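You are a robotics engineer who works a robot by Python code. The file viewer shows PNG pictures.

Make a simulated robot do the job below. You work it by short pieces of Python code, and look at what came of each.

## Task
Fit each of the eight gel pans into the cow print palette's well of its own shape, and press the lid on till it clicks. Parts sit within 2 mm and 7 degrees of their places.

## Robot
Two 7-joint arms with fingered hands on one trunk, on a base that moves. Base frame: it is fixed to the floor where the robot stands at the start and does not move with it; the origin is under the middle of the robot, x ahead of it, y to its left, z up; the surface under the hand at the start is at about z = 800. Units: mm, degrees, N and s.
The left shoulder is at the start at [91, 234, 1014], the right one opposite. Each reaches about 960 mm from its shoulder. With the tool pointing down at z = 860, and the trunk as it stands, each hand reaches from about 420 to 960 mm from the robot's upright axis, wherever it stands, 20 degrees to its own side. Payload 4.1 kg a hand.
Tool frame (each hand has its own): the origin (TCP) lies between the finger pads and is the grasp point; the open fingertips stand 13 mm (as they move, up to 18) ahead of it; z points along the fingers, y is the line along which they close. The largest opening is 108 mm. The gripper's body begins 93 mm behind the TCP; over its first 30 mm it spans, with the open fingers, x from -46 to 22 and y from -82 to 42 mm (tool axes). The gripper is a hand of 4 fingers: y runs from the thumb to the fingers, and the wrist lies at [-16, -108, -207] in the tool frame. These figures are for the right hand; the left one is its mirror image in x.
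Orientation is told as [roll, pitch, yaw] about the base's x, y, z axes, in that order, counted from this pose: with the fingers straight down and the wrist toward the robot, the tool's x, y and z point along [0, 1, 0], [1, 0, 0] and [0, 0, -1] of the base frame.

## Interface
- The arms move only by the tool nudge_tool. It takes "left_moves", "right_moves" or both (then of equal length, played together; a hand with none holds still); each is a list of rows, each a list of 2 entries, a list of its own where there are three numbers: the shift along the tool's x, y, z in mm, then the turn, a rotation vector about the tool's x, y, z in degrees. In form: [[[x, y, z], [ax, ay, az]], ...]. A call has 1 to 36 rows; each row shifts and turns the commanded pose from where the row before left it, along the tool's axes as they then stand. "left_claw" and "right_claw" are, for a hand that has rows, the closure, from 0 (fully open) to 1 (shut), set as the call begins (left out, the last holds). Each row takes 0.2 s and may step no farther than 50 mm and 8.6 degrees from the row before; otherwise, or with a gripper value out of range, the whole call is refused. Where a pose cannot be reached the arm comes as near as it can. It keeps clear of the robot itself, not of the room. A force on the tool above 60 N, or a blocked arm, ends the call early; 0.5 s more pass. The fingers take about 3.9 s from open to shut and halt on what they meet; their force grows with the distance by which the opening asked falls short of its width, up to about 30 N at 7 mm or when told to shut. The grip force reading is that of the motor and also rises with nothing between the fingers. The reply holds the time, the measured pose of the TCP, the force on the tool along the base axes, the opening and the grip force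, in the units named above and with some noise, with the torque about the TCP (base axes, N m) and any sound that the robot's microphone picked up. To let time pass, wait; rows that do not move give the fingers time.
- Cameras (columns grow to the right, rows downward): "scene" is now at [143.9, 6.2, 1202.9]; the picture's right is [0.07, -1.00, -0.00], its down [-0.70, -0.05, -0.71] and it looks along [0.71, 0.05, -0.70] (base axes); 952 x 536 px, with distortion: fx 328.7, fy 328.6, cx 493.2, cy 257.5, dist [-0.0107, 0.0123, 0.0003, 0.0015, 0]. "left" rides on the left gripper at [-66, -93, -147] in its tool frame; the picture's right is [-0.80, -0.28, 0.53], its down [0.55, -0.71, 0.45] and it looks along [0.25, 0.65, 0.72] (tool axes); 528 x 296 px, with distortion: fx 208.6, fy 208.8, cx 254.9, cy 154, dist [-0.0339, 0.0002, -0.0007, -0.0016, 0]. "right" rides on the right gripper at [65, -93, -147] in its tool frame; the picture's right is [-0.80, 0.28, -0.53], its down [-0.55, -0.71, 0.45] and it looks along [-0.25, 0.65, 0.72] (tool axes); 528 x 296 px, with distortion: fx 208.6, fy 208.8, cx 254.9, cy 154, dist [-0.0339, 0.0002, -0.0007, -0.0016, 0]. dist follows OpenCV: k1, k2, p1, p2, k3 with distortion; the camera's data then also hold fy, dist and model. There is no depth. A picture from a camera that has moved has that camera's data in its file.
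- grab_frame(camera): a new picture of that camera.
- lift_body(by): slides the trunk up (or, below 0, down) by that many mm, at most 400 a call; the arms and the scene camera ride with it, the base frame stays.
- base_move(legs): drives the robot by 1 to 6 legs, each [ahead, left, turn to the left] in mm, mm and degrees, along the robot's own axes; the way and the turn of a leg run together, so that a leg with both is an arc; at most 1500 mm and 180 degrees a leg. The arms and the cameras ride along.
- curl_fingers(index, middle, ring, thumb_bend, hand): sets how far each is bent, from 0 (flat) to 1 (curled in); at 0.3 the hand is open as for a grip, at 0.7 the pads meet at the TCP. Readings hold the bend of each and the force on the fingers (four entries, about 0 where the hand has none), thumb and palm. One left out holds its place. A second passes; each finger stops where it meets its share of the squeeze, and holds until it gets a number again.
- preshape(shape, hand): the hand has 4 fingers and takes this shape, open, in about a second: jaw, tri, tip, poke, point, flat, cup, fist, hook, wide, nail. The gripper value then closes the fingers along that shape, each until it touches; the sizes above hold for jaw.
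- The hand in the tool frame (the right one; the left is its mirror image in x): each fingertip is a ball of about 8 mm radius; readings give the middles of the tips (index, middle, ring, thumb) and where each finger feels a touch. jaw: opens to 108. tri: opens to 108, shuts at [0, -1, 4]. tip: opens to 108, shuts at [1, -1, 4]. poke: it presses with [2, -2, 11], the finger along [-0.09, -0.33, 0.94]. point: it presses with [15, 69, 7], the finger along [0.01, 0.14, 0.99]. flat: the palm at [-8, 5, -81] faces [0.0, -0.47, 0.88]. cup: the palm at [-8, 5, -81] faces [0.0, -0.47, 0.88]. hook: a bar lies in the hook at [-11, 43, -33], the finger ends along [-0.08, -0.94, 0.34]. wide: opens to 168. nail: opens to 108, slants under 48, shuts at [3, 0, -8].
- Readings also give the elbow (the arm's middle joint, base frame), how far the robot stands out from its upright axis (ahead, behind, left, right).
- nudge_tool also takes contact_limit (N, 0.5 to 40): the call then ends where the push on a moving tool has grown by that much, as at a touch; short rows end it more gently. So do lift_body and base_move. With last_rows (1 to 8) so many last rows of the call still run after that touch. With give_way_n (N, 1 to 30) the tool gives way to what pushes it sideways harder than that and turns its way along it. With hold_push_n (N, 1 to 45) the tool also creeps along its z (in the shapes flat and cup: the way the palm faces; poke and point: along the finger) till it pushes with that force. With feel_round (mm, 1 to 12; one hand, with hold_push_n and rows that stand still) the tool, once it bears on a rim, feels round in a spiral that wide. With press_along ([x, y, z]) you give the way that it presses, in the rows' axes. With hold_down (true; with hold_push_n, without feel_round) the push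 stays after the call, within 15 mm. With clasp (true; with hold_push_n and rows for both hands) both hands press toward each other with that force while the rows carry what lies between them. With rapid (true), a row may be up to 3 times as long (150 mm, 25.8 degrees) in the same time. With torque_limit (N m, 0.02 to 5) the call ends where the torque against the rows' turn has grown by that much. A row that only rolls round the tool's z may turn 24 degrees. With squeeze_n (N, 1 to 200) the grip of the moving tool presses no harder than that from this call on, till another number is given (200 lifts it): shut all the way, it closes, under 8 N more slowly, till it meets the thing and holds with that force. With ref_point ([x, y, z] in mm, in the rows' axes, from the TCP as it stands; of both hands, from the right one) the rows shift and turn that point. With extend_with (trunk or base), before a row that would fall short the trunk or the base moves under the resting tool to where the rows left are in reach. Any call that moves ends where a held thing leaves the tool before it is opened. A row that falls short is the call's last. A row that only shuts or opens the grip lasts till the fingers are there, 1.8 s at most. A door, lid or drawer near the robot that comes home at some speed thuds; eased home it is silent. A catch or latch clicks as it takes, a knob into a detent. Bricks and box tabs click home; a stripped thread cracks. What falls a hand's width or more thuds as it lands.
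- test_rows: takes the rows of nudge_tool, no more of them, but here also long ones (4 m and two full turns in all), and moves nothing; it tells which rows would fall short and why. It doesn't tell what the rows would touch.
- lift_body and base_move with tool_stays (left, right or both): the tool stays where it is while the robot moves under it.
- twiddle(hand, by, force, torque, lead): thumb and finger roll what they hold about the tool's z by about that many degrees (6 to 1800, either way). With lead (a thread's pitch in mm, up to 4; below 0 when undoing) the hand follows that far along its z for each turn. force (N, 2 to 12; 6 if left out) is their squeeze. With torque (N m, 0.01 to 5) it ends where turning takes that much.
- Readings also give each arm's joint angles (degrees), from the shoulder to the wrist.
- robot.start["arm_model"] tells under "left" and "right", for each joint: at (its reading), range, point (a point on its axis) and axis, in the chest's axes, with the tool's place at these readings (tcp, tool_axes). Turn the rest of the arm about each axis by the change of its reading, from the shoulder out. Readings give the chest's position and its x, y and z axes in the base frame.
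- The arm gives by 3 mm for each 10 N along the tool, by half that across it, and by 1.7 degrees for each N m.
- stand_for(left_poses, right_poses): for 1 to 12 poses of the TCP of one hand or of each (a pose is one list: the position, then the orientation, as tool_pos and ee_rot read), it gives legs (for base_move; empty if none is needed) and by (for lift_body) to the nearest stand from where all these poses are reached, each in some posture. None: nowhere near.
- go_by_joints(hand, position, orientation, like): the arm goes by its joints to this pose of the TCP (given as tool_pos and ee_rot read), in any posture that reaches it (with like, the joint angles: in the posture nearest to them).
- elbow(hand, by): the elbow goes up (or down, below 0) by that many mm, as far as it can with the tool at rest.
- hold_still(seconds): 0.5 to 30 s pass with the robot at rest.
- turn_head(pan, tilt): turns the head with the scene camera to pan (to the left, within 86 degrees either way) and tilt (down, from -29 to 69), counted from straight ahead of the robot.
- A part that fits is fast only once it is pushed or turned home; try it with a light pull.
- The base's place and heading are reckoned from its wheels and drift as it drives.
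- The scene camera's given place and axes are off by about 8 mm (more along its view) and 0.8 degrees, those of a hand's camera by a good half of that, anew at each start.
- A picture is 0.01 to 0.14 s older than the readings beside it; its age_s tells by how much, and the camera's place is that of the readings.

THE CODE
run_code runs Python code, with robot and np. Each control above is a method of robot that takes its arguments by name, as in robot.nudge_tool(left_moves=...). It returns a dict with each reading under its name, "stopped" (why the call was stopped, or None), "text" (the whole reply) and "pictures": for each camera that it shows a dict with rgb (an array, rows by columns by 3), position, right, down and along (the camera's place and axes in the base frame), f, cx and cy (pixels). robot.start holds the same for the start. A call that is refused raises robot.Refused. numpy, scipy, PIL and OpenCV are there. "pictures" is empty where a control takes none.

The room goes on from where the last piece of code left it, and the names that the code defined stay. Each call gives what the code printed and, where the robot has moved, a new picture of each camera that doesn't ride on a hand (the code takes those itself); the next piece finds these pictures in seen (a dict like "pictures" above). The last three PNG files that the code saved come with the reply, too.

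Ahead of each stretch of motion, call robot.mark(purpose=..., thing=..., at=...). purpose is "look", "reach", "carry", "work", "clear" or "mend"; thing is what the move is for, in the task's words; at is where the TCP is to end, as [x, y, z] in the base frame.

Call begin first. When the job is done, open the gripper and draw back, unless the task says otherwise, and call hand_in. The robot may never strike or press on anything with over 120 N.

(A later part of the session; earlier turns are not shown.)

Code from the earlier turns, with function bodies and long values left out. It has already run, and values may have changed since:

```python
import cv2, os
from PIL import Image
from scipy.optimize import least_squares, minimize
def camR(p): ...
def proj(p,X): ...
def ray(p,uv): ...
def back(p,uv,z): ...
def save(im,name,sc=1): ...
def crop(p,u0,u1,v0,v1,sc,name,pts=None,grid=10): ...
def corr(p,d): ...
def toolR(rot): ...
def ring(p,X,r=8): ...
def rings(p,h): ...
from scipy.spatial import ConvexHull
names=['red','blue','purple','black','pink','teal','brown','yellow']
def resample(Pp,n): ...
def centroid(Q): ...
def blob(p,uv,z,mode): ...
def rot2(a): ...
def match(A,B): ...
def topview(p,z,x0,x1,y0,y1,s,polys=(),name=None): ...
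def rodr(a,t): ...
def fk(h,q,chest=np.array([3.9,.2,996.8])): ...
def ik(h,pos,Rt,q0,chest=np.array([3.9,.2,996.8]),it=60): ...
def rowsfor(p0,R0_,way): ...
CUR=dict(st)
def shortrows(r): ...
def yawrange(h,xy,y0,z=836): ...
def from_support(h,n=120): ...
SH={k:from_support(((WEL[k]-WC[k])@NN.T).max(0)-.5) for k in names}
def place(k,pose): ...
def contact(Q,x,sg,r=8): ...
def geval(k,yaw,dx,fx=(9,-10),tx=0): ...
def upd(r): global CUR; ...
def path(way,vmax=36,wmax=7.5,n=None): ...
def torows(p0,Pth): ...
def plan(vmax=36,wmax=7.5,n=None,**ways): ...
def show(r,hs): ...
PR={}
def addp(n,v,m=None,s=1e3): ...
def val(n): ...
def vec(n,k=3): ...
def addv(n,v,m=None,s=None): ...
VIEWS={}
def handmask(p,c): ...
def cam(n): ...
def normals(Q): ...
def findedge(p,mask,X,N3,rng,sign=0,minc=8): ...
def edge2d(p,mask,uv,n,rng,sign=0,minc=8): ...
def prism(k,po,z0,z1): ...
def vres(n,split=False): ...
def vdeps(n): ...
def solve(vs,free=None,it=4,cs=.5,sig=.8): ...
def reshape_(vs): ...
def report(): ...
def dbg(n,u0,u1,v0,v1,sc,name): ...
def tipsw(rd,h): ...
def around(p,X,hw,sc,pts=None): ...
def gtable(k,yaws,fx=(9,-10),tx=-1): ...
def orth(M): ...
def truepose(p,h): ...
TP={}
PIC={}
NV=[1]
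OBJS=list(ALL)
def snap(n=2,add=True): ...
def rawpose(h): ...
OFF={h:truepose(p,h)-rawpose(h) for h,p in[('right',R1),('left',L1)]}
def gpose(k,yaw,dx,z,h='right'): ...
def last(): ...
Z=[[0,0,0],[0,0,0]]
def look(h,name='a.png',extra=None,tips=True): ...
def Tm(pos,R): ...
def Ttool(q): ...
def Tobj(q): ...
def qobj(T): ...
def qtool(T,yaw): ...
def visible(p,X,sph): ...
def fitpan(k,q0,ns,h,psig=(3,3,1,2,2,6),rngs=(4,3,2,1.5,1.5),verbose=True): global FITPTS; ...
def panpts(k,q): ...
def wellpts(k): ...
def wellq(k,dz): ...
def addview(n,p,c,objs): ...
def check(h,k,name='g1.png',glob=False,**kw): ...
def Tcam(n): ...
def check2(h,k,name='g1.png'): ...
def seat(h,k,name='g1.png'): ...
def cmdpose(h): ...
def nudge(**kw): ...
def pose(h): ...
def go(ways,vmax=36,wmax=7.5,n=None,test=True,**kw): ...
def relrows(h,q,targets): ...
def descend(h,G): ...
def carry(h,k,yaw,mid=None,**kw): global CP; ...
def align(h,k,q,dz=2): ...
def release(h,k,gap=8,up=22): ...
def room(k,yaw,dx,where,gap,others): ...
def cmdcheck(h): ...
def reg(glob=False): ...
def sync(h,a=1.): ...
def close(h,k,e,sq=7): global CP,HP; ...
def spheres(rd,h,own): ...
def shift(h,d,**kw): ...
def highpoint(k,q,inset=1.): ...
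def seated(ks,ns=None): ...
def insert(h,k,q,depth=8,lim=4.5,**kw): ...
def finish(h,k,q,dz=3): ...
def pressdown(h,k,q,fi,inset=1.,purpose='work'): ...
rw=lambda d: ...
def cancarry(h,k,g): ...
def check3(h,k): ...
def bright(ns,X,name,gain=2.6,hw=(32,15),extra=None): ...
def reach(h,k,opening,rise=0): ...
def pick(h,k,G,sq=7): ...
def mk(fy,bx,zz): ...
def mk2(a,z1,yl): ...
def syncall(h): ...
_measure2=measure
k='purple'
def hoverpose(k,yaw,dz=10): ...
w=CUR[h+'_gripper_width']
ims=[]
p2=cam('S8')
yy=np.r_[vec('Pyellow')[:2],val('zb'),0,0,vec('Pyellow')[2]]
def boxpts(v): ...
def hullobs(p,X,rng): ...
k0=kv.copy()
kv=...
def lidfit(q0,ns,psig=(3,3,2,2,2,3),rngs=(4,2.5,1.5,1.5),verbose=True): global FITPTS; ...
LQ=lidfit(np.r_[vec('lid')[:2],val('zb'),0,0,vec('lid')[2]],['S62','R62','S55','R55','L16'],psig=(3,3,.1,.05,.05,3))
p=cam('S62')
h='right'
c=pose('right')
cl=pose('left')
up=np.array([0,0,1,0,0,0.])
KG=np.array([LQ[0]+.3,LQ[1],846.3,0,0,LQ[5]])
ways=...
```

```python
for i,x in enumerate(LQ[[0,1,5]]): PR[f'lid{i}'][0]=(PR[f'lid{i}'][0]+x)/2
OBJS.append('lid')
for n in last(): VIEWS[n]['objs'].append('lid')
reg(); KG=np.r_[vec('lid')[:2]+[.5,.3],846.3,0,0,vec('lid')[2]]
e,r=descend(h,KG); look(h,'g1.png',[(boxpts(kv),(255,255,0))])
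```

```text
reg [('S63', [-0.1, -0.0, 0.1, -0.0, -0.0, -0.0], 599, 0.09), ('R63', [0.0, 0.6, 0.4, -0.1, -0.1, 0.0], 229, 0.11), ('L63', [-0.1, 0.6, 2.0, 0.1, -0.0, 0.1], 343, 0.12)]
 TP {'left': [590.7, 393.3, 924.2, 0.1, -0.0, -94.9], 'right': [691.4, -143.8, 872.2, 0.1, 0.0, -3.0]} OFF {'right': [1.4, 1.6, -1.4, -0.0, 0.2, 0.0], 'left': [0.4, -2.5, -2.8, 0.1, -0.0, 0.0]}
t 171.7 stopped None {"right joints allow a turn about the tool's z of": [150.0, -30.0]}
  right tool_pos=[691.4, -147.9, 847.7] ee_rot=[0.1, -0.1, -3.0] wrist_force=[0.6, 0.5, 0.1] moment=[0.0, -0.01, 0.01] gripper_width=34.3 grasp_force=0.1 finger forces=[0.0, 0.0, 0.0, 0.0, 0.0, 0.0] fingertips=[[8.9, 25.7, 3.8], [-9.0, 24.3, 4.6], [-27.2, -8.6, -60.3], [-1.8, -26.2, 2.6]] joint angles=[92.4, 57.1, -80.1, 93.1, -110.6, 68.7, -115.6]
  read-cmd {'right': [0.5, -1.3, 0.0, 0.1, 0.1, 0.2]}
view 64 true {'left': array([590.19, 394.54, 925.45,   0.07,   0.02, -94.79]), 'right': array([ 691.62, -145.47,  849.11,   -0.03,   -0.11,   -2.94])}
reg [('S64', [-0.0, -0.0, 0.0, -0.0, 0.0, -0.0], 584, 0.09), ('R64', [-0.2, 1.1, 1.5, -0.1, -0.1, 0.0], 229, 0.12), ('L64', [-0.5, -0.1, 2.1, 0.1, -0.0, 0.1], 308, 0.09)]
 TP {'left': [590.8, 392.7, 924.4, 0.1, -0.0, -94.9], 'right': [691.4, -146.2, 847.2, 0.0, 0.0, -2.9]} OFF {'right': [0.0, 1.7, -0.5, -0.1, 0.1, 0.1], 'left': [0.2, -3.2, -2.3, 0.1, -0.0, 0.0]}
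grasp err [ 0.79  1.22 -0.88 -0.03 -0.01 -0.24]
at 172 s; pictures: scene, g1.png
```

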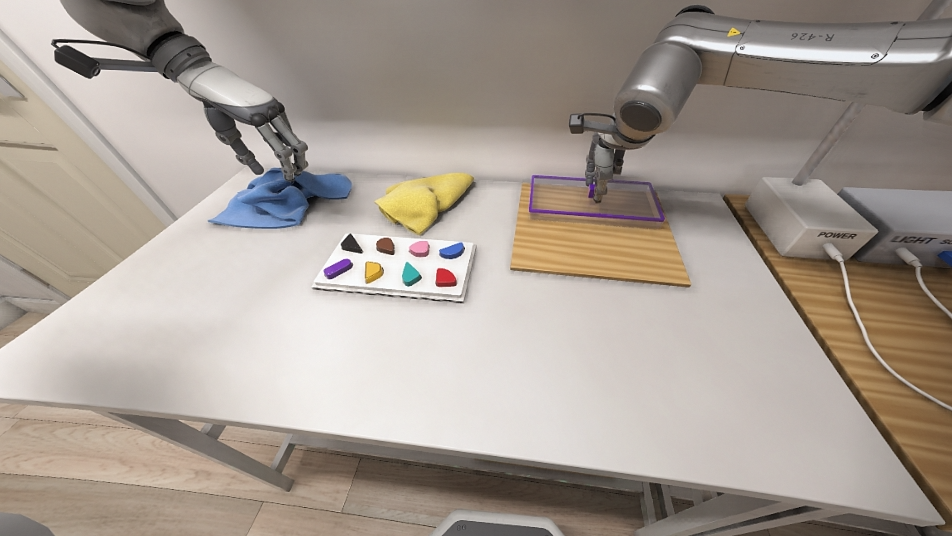

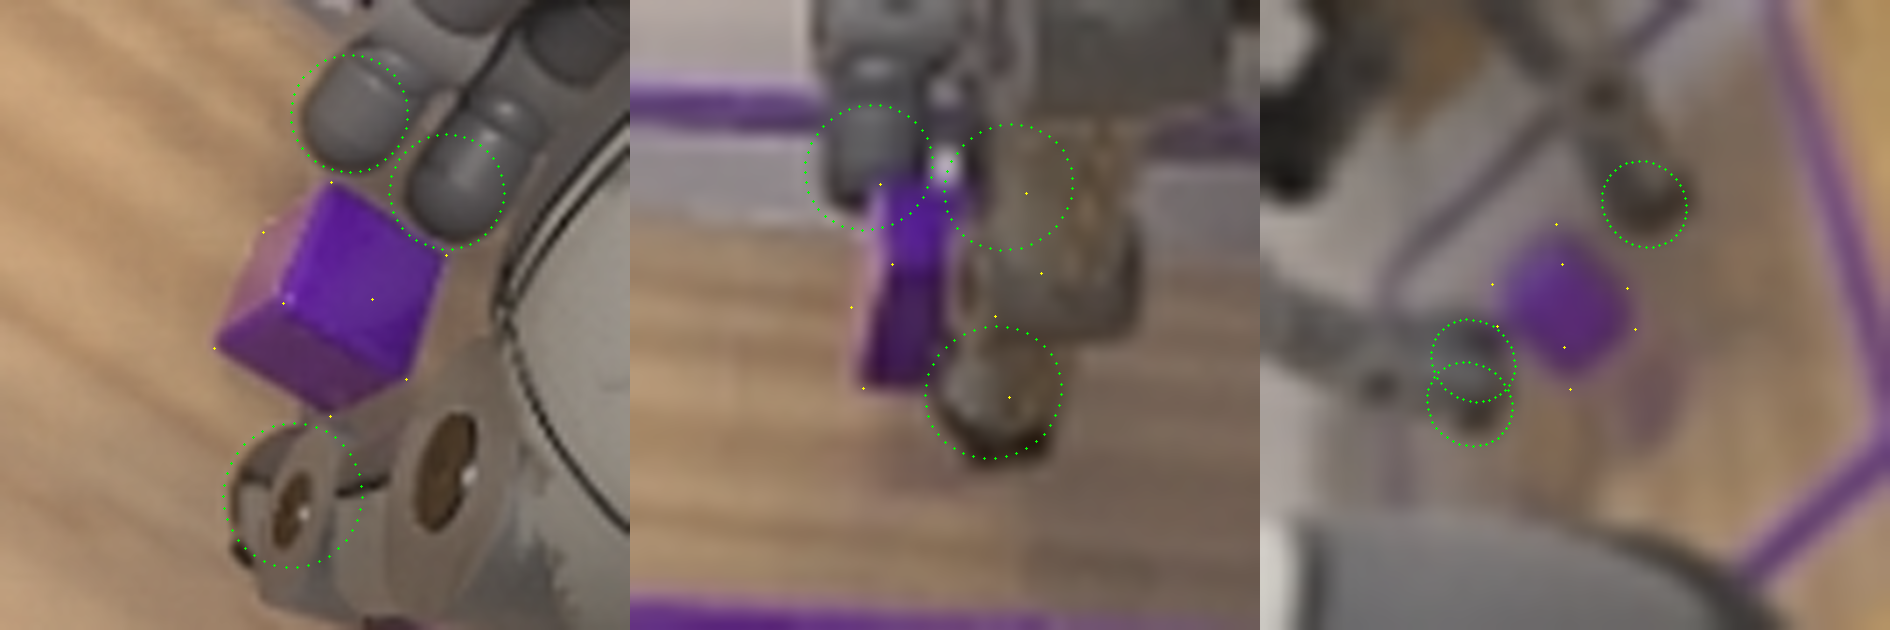

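```python
R=toolR(TP[h][3:])
nudge(right_moves=[[list(map(float,R.T@[.5,1.2,-.6])),[0,0,0]]]+[Z]*6,right_claw=1,squeeze_n=14)
OBJS.remove('lid'); snap(); reg(); syncall(h)
LQ=lidfit(np.r_[vec('lid')[:2],val('zb'),0,0,vec('lid')[2]],last(),psig=(3,3,.5,.3,.3,3)); HP=np.linalg.inv(Ttool(TP[h]))@Tobj(LQ); look(h,'g1.png')
```

```text
t 173.6 stopped None {'left_mean force': [0.07, -0.17, 0.02], 'right_mean force': [0.59, -0.11, 0.15], 'right_touch': [[9.4, 9.1, 4.3], [-10.1, 8.8, 3.8], None, [0.0, -11.6, 3.0]], "right joints allow a turn about the tool's z of": [150.0, -30.0]}
  right tool_pos=[691.3, -145.6, 848.1] ee_rot=[0.0, -0.2, -3.0] wrist_force=[-0.7, 0.2, 0.3] moment=[-0.03, -0.05, 0.01] gripper_width=15.9 grasp_force=13.8 finger forces=[5.6, 6.8, 0.0, 0.0, 12.3, 0.0] fingertips=[[9.5, 14.0, 4.4], [-10.0, 13.9, 4.4], [-27.3, -7.5, -68.7], [-0.4, -16.9, 3.2]] joint angles=[92.5, 56.8, -80.0, 92.8, -110.6, 68.7, -115.6]
  read-cmd {'right': [-0.1, -0.2, 1.0, -0.0, 0.0, 0.2]}
view 65 true {'left': array([590.18, 394.63, 925.36,   0.06,   0.01, -94.78]), 'right': array([ 692.8 , -142.87,  847.55,   -0.03,   -0.07,   -2.88])}
reg [('S65', [-0.0, -0.0, 0.0, 0.0, 0.0, -0.0], 355, 0.09), ('R65', [0.5, 1.9, -3.2, -0.2, 0.0, -0.1], 67, 0.23), ('L65', [0.2, -0.3, 1.8, 0.0, -0.1, -0.0], 196, 0.12)]
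 TP {'left': [590.5, 393.1, 924.3, 0.1, -0.1, -94.7], 'right': [689.1, -143.7, 849.2, -0.2, 0.1, -2.9]} OFF {'right': [-2.2, 1.9, 1.1, -0.2, 0.3, 0.1], 'left': [-0.1, -2.9, -2.4, 0.1, -0.1, 0.2]}
lid [ 689.86 -144.94  810.57   -0.13    0.03   -3.14] sd [0.1  0.08 0.11 0.08 0.1  0.07] {'S65': (378, 0.16), 'R65': (223, 0.75), 'L65': (210, 0.44)}
at 174 s; pictures: scene, g1.png
```

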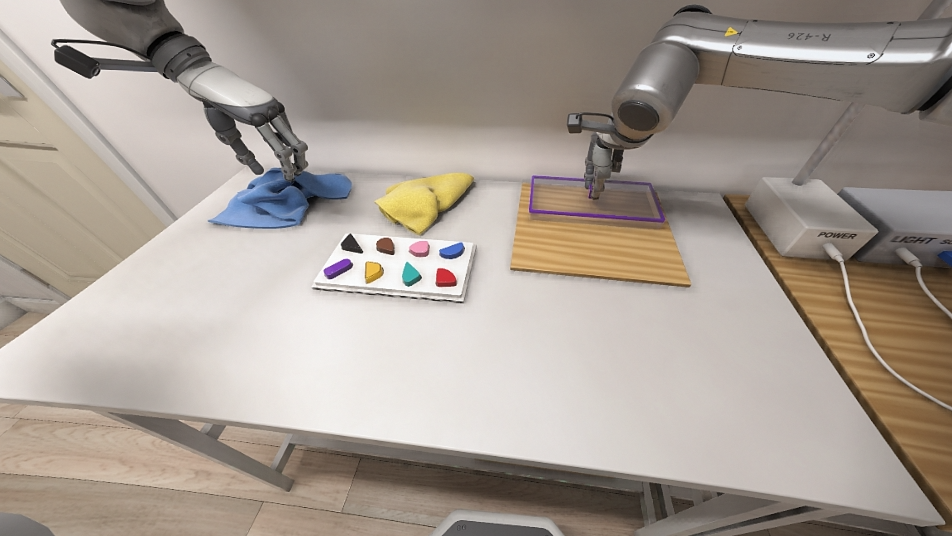

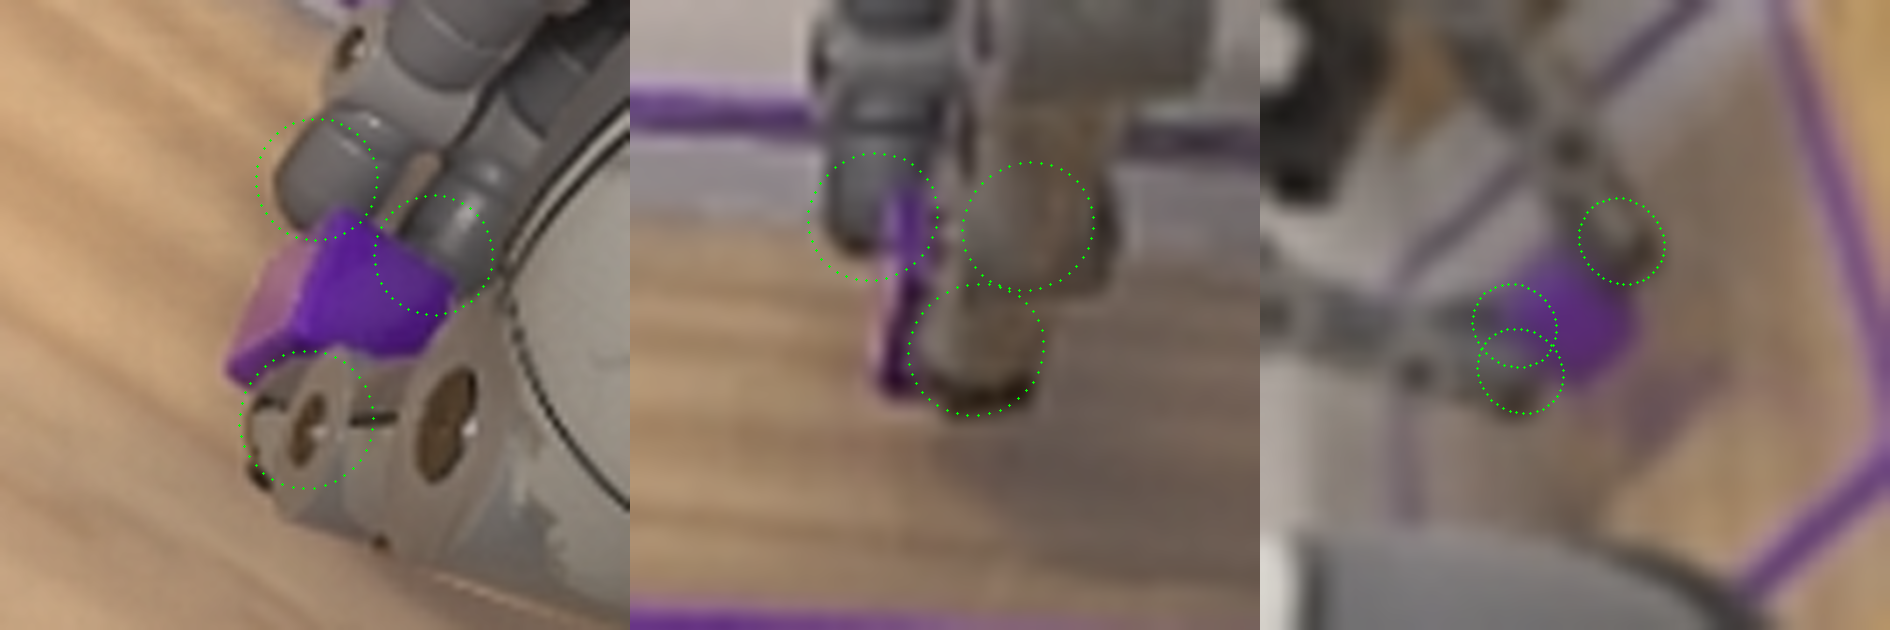

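```python
OFF[h]=np.array([0,1.7,-.5,0,.1,.1]); TP[h]=pose(h); VIEWS['R65']['E']=[]
LQ=lidfit(np.r_[vec('lid')[:2],val('zb'),0,0,vec('lid')[2]],['S65','L65'],psig=(3,3,.3,.1,.1,3)); HP=np.linalg.inv(Ttool(TP[h]))@Tobj(LQ)
def lidq(dz): w=vec('deck'); return np.r_[w[:2],val('zd')+dz,0,0,w[2]]
H=qtool(Tobj(lidq(16))@np.linalg.inv(HP),0); c=pose(h); print(c,H)
way=[c+[-2,0,18,0,0,0],c+[-35,8,42,0,0,0],[560,-70,898,0,0,-2.7],[515,70,898,0,0,-2.5],H+[0,-18,22,0,0,0],H+9*up,H]
robot.mark(purpose='carry',thing='lid',at=list(H[:3]-[0,0,22]))
OBJS.remove('board')
go({h:way},vmax=30); snap()
save(PIC['left']['rgb'],'c.png',3); save(PIC['right']['rgb'],'b.png',3)
```

```text
lid [ 691.12 -145.13  810.07   -0.11   -0.08   -3.2 ] sd [0.25 0.14 0.18 0.07 0.07 0.12] {'S65': (378, 0.18), 'L65': (213, 0.25)}
[ 691.3 -143.9  847.6   -0.    -0.1   -2.9] [507.45561067 191.53280706 869.14680299   0.10233109  -0.01076194  -2.14093029]
t 177.7 stopped None {'right_touch': [[8.9, 8.9, 4.5], [-8.6, 8.8, 4.5], None, [0.2, -11.6, 3.2]], "right joints allow a turn about the tool's z of": [60.0, -70.0]}
  right tool_pos=[511.8, 191.8, 869.1] ee_rot=[0.2, -0.1, -2.5] wrist_force=[0.6, -0.1, -1.3] moment=[-0.06, 0.0, -0.03] gripper_width=15.5 grasp_force=14.5 finger forces=[5.6, 6.8, 0.0, 0.1, 12.3, 0.0] fingertips=[[9.5, 14.0, 4.4], [-9.0, 14.4, 3.3], [-27.3, -5.2, -70.6], [-0.4, -16.9, 3.2]] joint angles=[110.3, 14.9, -78.0, 88.1, -108.0, 89.2, -80.6]
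  read-cmd {'right': [3.8, 1.6, -0.2, 0.1, 0.0, -0.3]}
view 66 true {'left': array([590.37, 394.53, 925.35,   0.07,   0.02, -94.8 ]), 'right': array([512.3 , 193.09, 868.95,   0.28,   0.15,  -2.53])}
at 178 s; pictures: scene, c.png, b.png
```

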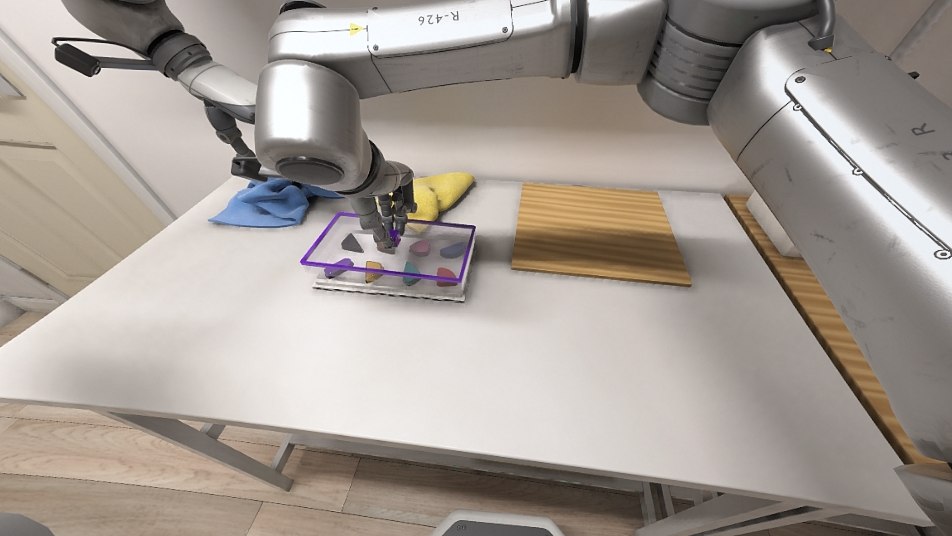

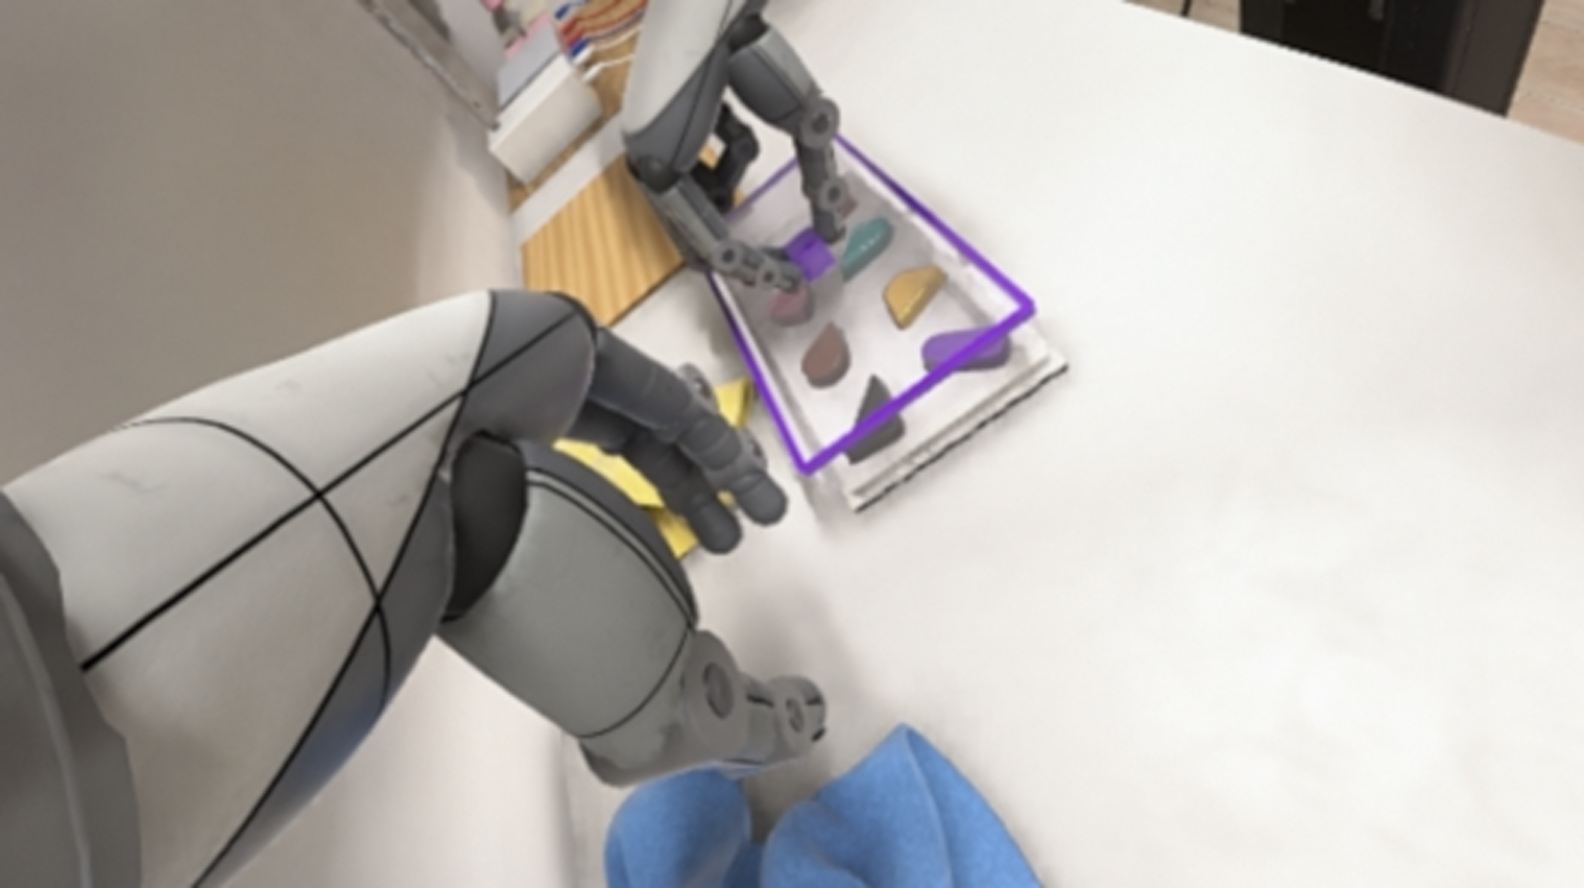

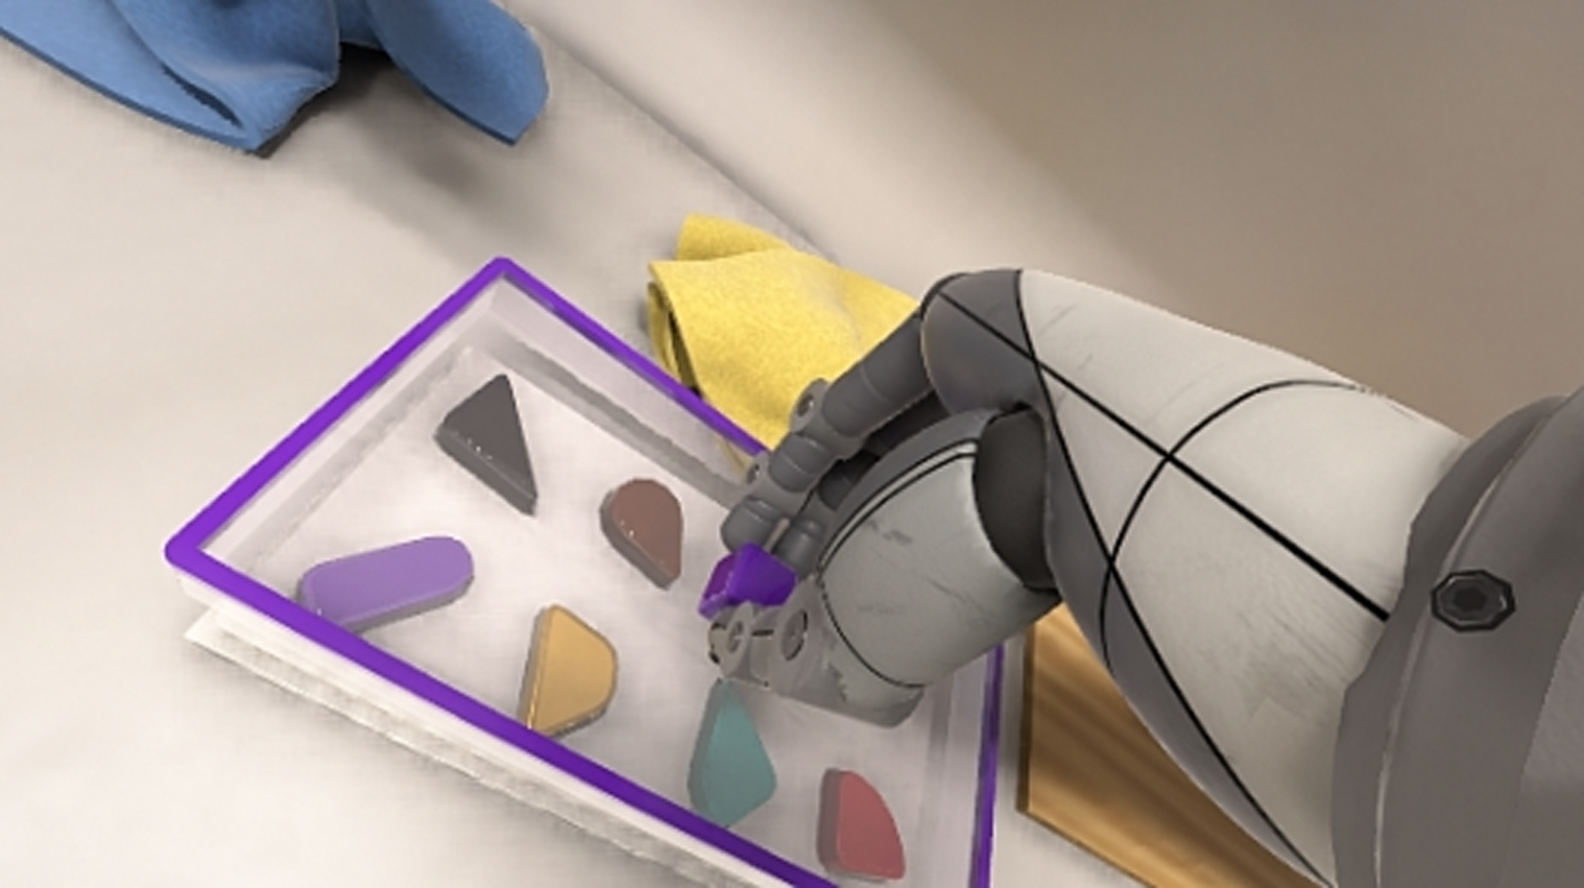

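```python
addp('clrI',1.1,1.1,.5); addp('dI',0,0,.3); addp('zi',8.9,8.9,.5)
for kk in names: addv('J'+kk,vec('W'+kk),vec('W'+kk),[.4,.4,1.2])
def framemask(p,q):
    T=Tobj(q); m=np.zeros(p['rgb'].shape[:2],np.uint8); a,b=val('lidx'),val('lidy'); C=[(a,b),(-a,b),(-a,-b),(a,-b)]
    for (x0,y0),(x1,y1) in zip(C,C[1:]+C[:1]):
        for t0 in np.arange(0,1,.1):
            X=np.array([[(x0+(x1-x0)*t)*sx,(y0+(y1-y0)*t)*sy,z] for t in(t0,t0+.1) for sx,sy in[(1,1),((a-4.3)/a,(b-4.3)/b)] for z in(17.3,22)])
            uv=proj(p,X@T[:3,:3].T+T[:3,3])
            if np.abs(uv).max()<5000: cv2.fillConvexPoly(m,cv2.convexHull(np.round(uv).astype(np.int32)),1)
    return cv2.dilate(m,np.ones((5,5),np.uint8))
def measure(n,rng=2.5):
    V=VIEWS[n]; m0=V['mask']; p=cam(n)
    if 'lq' in V: V['mask']=m0|framemask(p,V['lq'])
    _measure2(n,rng)
    if 'lq' in V: V['E']=[e for e in V['E'] if e['dil'][:4]!='deck' and not(V['c']=='right' and e['o']=='deck') and not(e['o']=='deck' and V['lq'][2]<val('zd')-3)]
    for o in V['objs']:
        if o[0]!='I': continue
        kk=o[1:]
        for ob,near,dil,z1 in[('W'+kk,True,'clrI','zero'),('J'+kk,False,'dI','zi')]:
            po=vec(ob); R=rot2(po[2]); cl=R.T@(p['position'][:2]-po[:2]); Q=SH[kk][::2]; N=normals(SH[kk])[::2]
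            v=cl-Q; f=(v*N).sum(1)/np.linalg.norm(v,axis=1); f=f>.15 if near else f<-.3; Q=Q[f]; N=N[f]
            if not len(Q): continue
            X=np.c_[(Q+val(dil)*N)@R.T+po[:2],np.full(len(Q),val('zd')+val(z1))]
            uv,ok_,s_,sc=findedge(p,V['mask'],X,np.c_[N@R.T,np.zeros(len(Q))],rng,1,5)
            if ok_.sum()>2: V['E'].append(dict(o=ob,Q=Q[ok_],N=N[ok_],dil=dil,z0='zd',z1=z1,uv=uv[ok_],sg=s_[ok_],sc=sc[ok_],w=.7,d=ray(p,uv[ok_])@camR(p).T))
    V['mask']=m0
def lidcheck(q,extra=()):
    for n in last(): VIEWS[n]['lq']=q
    if 'board' not in VIEWS[last()[0]]['objs']: VIEWS[last()[0]]['objs'].append('board')
    vv=last()+list(extra)
    for rng,cs in[(3.5,1),(2,.4),(1.5,.3)]:
        for n in vv: measure(n,rng)
        solve(vv,free=lambda x:x[0]=='v' or(bool(extra) and(x[0]=='J' or x in('clrI','dI','zi'))),cs=cs,it=3,sig=.5)
        q=lidfit(q,last(),psig=(5,5,5,3,3,3),rngs=(5,3,1.5) if rng>3 else(2,1.5),verbose=rng<2)
        for n in last(): VIEWS[n]['lq']=q
    for hh in['left','right']:
        n=hh[0].upper()+str(NV[0]); TP[hh]=truepose(corr(VIEWS[n]['p'],vec('v'+n+'_',6)),hh); OFF[hh]=TP[hh]-rawpose(hh)
    print([(n,vec('v'+n+'_',6).round(1).tolist(),len(vres(n)),round(float(np.median(np.abs(vres(n)))),2)) for n in vv]); print('TP',TP[h].round(1),'lid - deck',(q-lidq(0)).round(2))
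    return q
q=lidcheck(qobj(Ttool(TP[h])@HP),['S63','L63','S64','L64'])
print({x:round(val(x),2) for x in['clrI','dI','zi']},{kk:(vec('J'+kk)-vec('W'+kk)).round(1).tolist() for kk in names})
for ns in(['R66'],['S66','L66']): print(ns,(lidfit(q,ns,rngs=(1.5,),verbose=False)-lidq(0)).round(2))
wc=np.array([vec('W'+kk)[:2] for kk in names]); print('wells mean',wc.mean(0),vec('deck'))
dbg('R66',30,380,60,296,5,'a.png');
```

```text
lid [509.91 191.83 831.     1.65   0.36  -3.26] sd [0.06 0.06 0.07 0.04 0.07 0.04] {'S66': (280, 0.14), 'R66': (284, 0.12), 'L66': (312, 0.19)}
[('S66', [-0.0, -0.0, 0.1, -0.0, 0.0, -0.0], 513, 0.09), ('R66', [0.7, 0.8, 1.6, -0.0, 0.0, 0.0], 269, 0.1), ('L66', [-0.3, -0.5, 1.4, 0.0, -0.0, -0.0], 288, 0.08), ('S63', [-0.1, -0.0, 0.0, -0.0, -0.0, -0.0], 975, 0.07), ('L63', [-0.3, 0.4, 1.5, 0.1, 0.0, 0.0], 757, 0.09), ('S64', [-0.0, -0.0, -0.1, -0.0, 0.0, -0.0], 956, 0.07), ('L64', [-0.6, -0.3, 1.7, 0.1, 0.0, 0.0], 724, 0.09)]
TP [512.8 191.6 867.8   0.3   0.2  -2.6] lid - deck [ 2.67  1.47 15.39  1.65  0.36 -0.82]
{'clrI': 1.26, 'dI': 0.12, 'zi': 8.46} {'red': [0.3, -0.2, 0.1], 'blue': [-0.0, 0.3, 0.0], 'purple': [-0.2, -0.1, -0.2], 'black': [0.2, 0.2, -0.0], 'pink': [0.3, -0.2, 0.2], 'teal': [0.1, 0.2, 0.1], 'brown': [0.2, -0.3, -0.4], 'yellow': [0.7, -0.1, 0.2]}
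['R66'] [ 2.98  1.68 15.12  1.34  0.26 -0.97]
['S66', 'L66'] [ 2.54  1.36 15.35  1.61  0.24 -0.73]
wells mean [506.65724987 190.66060666] [507.23973867 190.36525267  -2.43754932]
at 178 s; pictures: a.png
```

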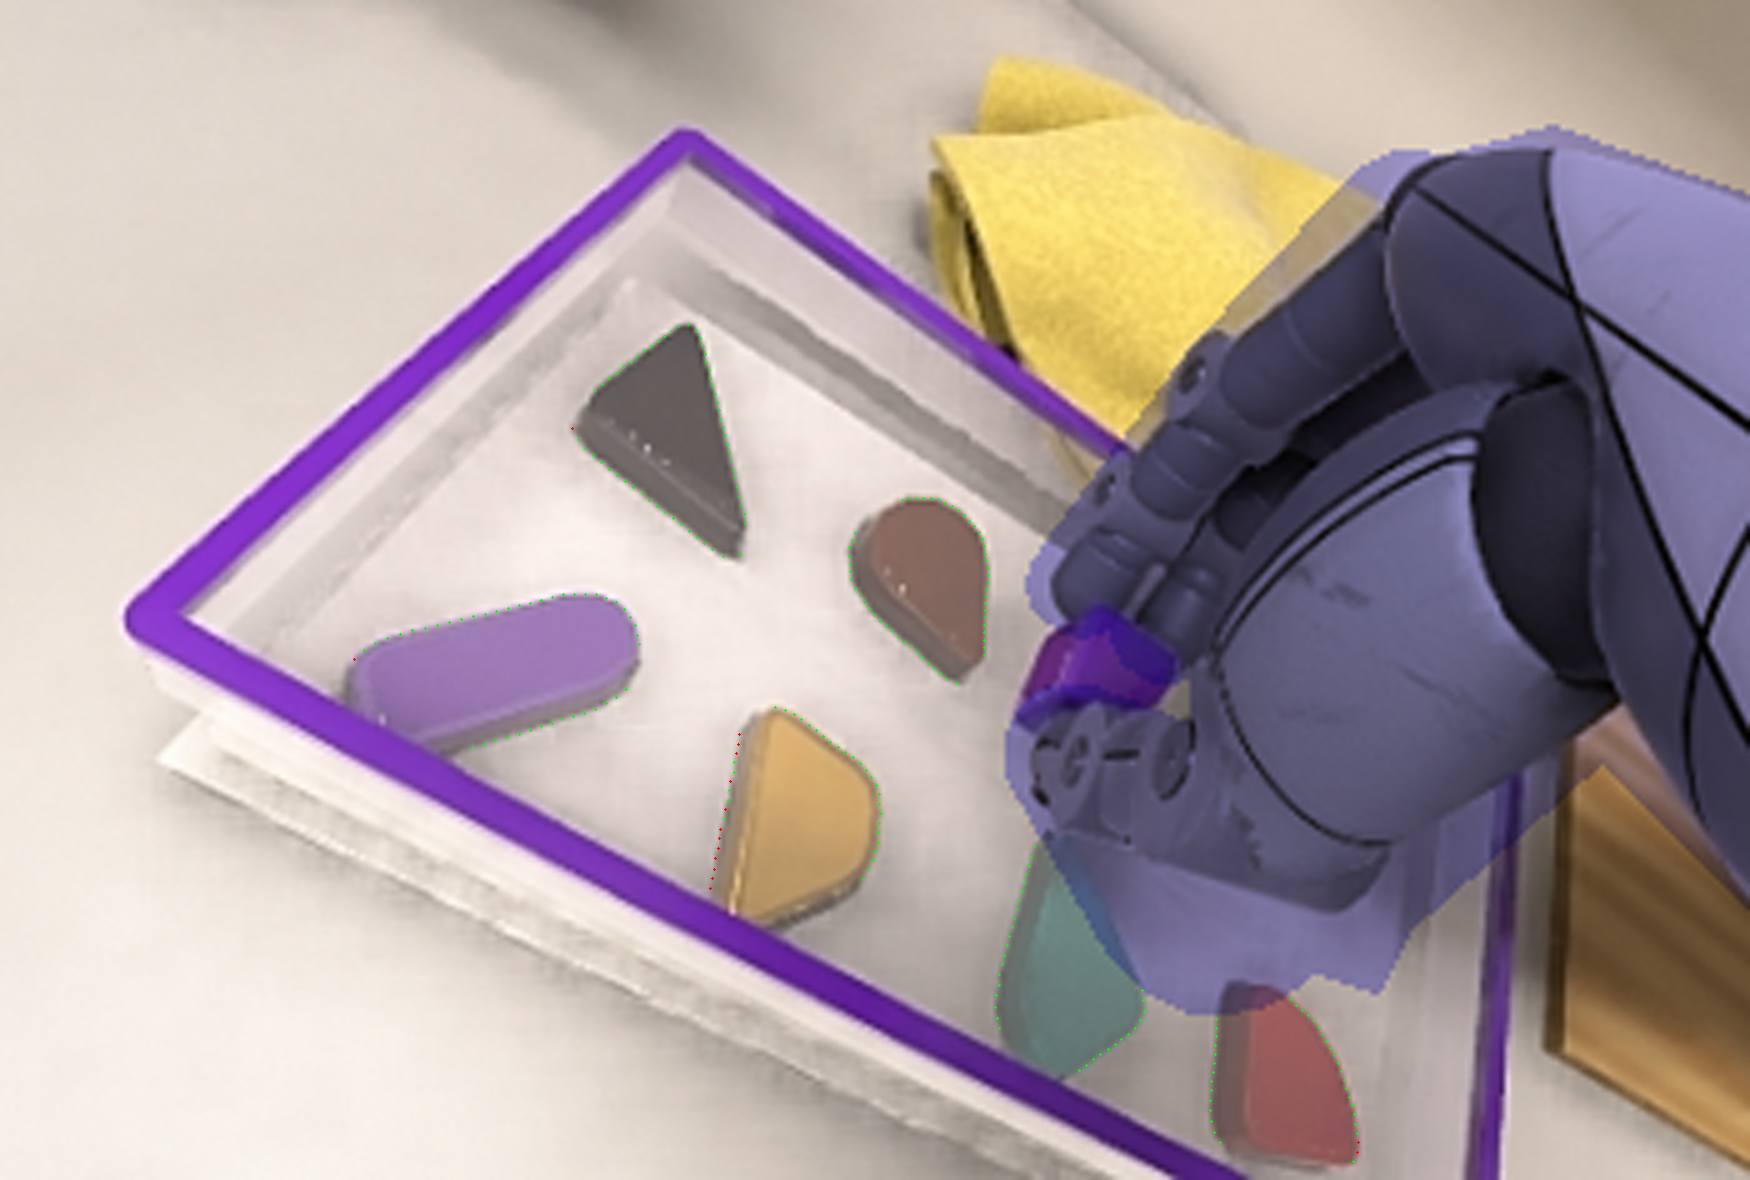

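```python
snap(); q=lidcheck(q)
save(PIC['right']['rgb'],'g1.png',3); save(PIC['left']['rgb'],'g2.png',3); save(PIC['scene']['rgb'],'g3.png',2)
```

```text
view 67 true {'left': array([590.37, 394.53, 925.35,   0.07,   0.02, -94.8 ]), 'right': array([512.3 , 193.09, 868.95,   0.28,   0.15,  -2.53])}
lid [509.91 191.83 831.     1.64   0.36  -3.26] sd [0.06 0.06 0.07 0.04 0.07 0.04] {'S67': (281, 0.15), 'R67': (284, 0.13), 'L67': (315, 0.19)}
[('S67', [-0.0, -0.0, 0.1, -0.0, 0.0, -0.0], 513, 0.09), ('R67', [0.7, 0.8, 1.6, -0.0, 0.0, 0.0], 269, 0.1), ('L67', [-0.3, -0.5, 1.4, 0.0, -0.0, -0.0], 289, 0.08)]
TP [512.8 191.6 867.8   0.3   0.2  -2.6] lid - deck [ 2.67  1.47 15.39  1.64  0.36 -0.82]
at 178 s; pictures: g1.png, g2.png, g3.png
```

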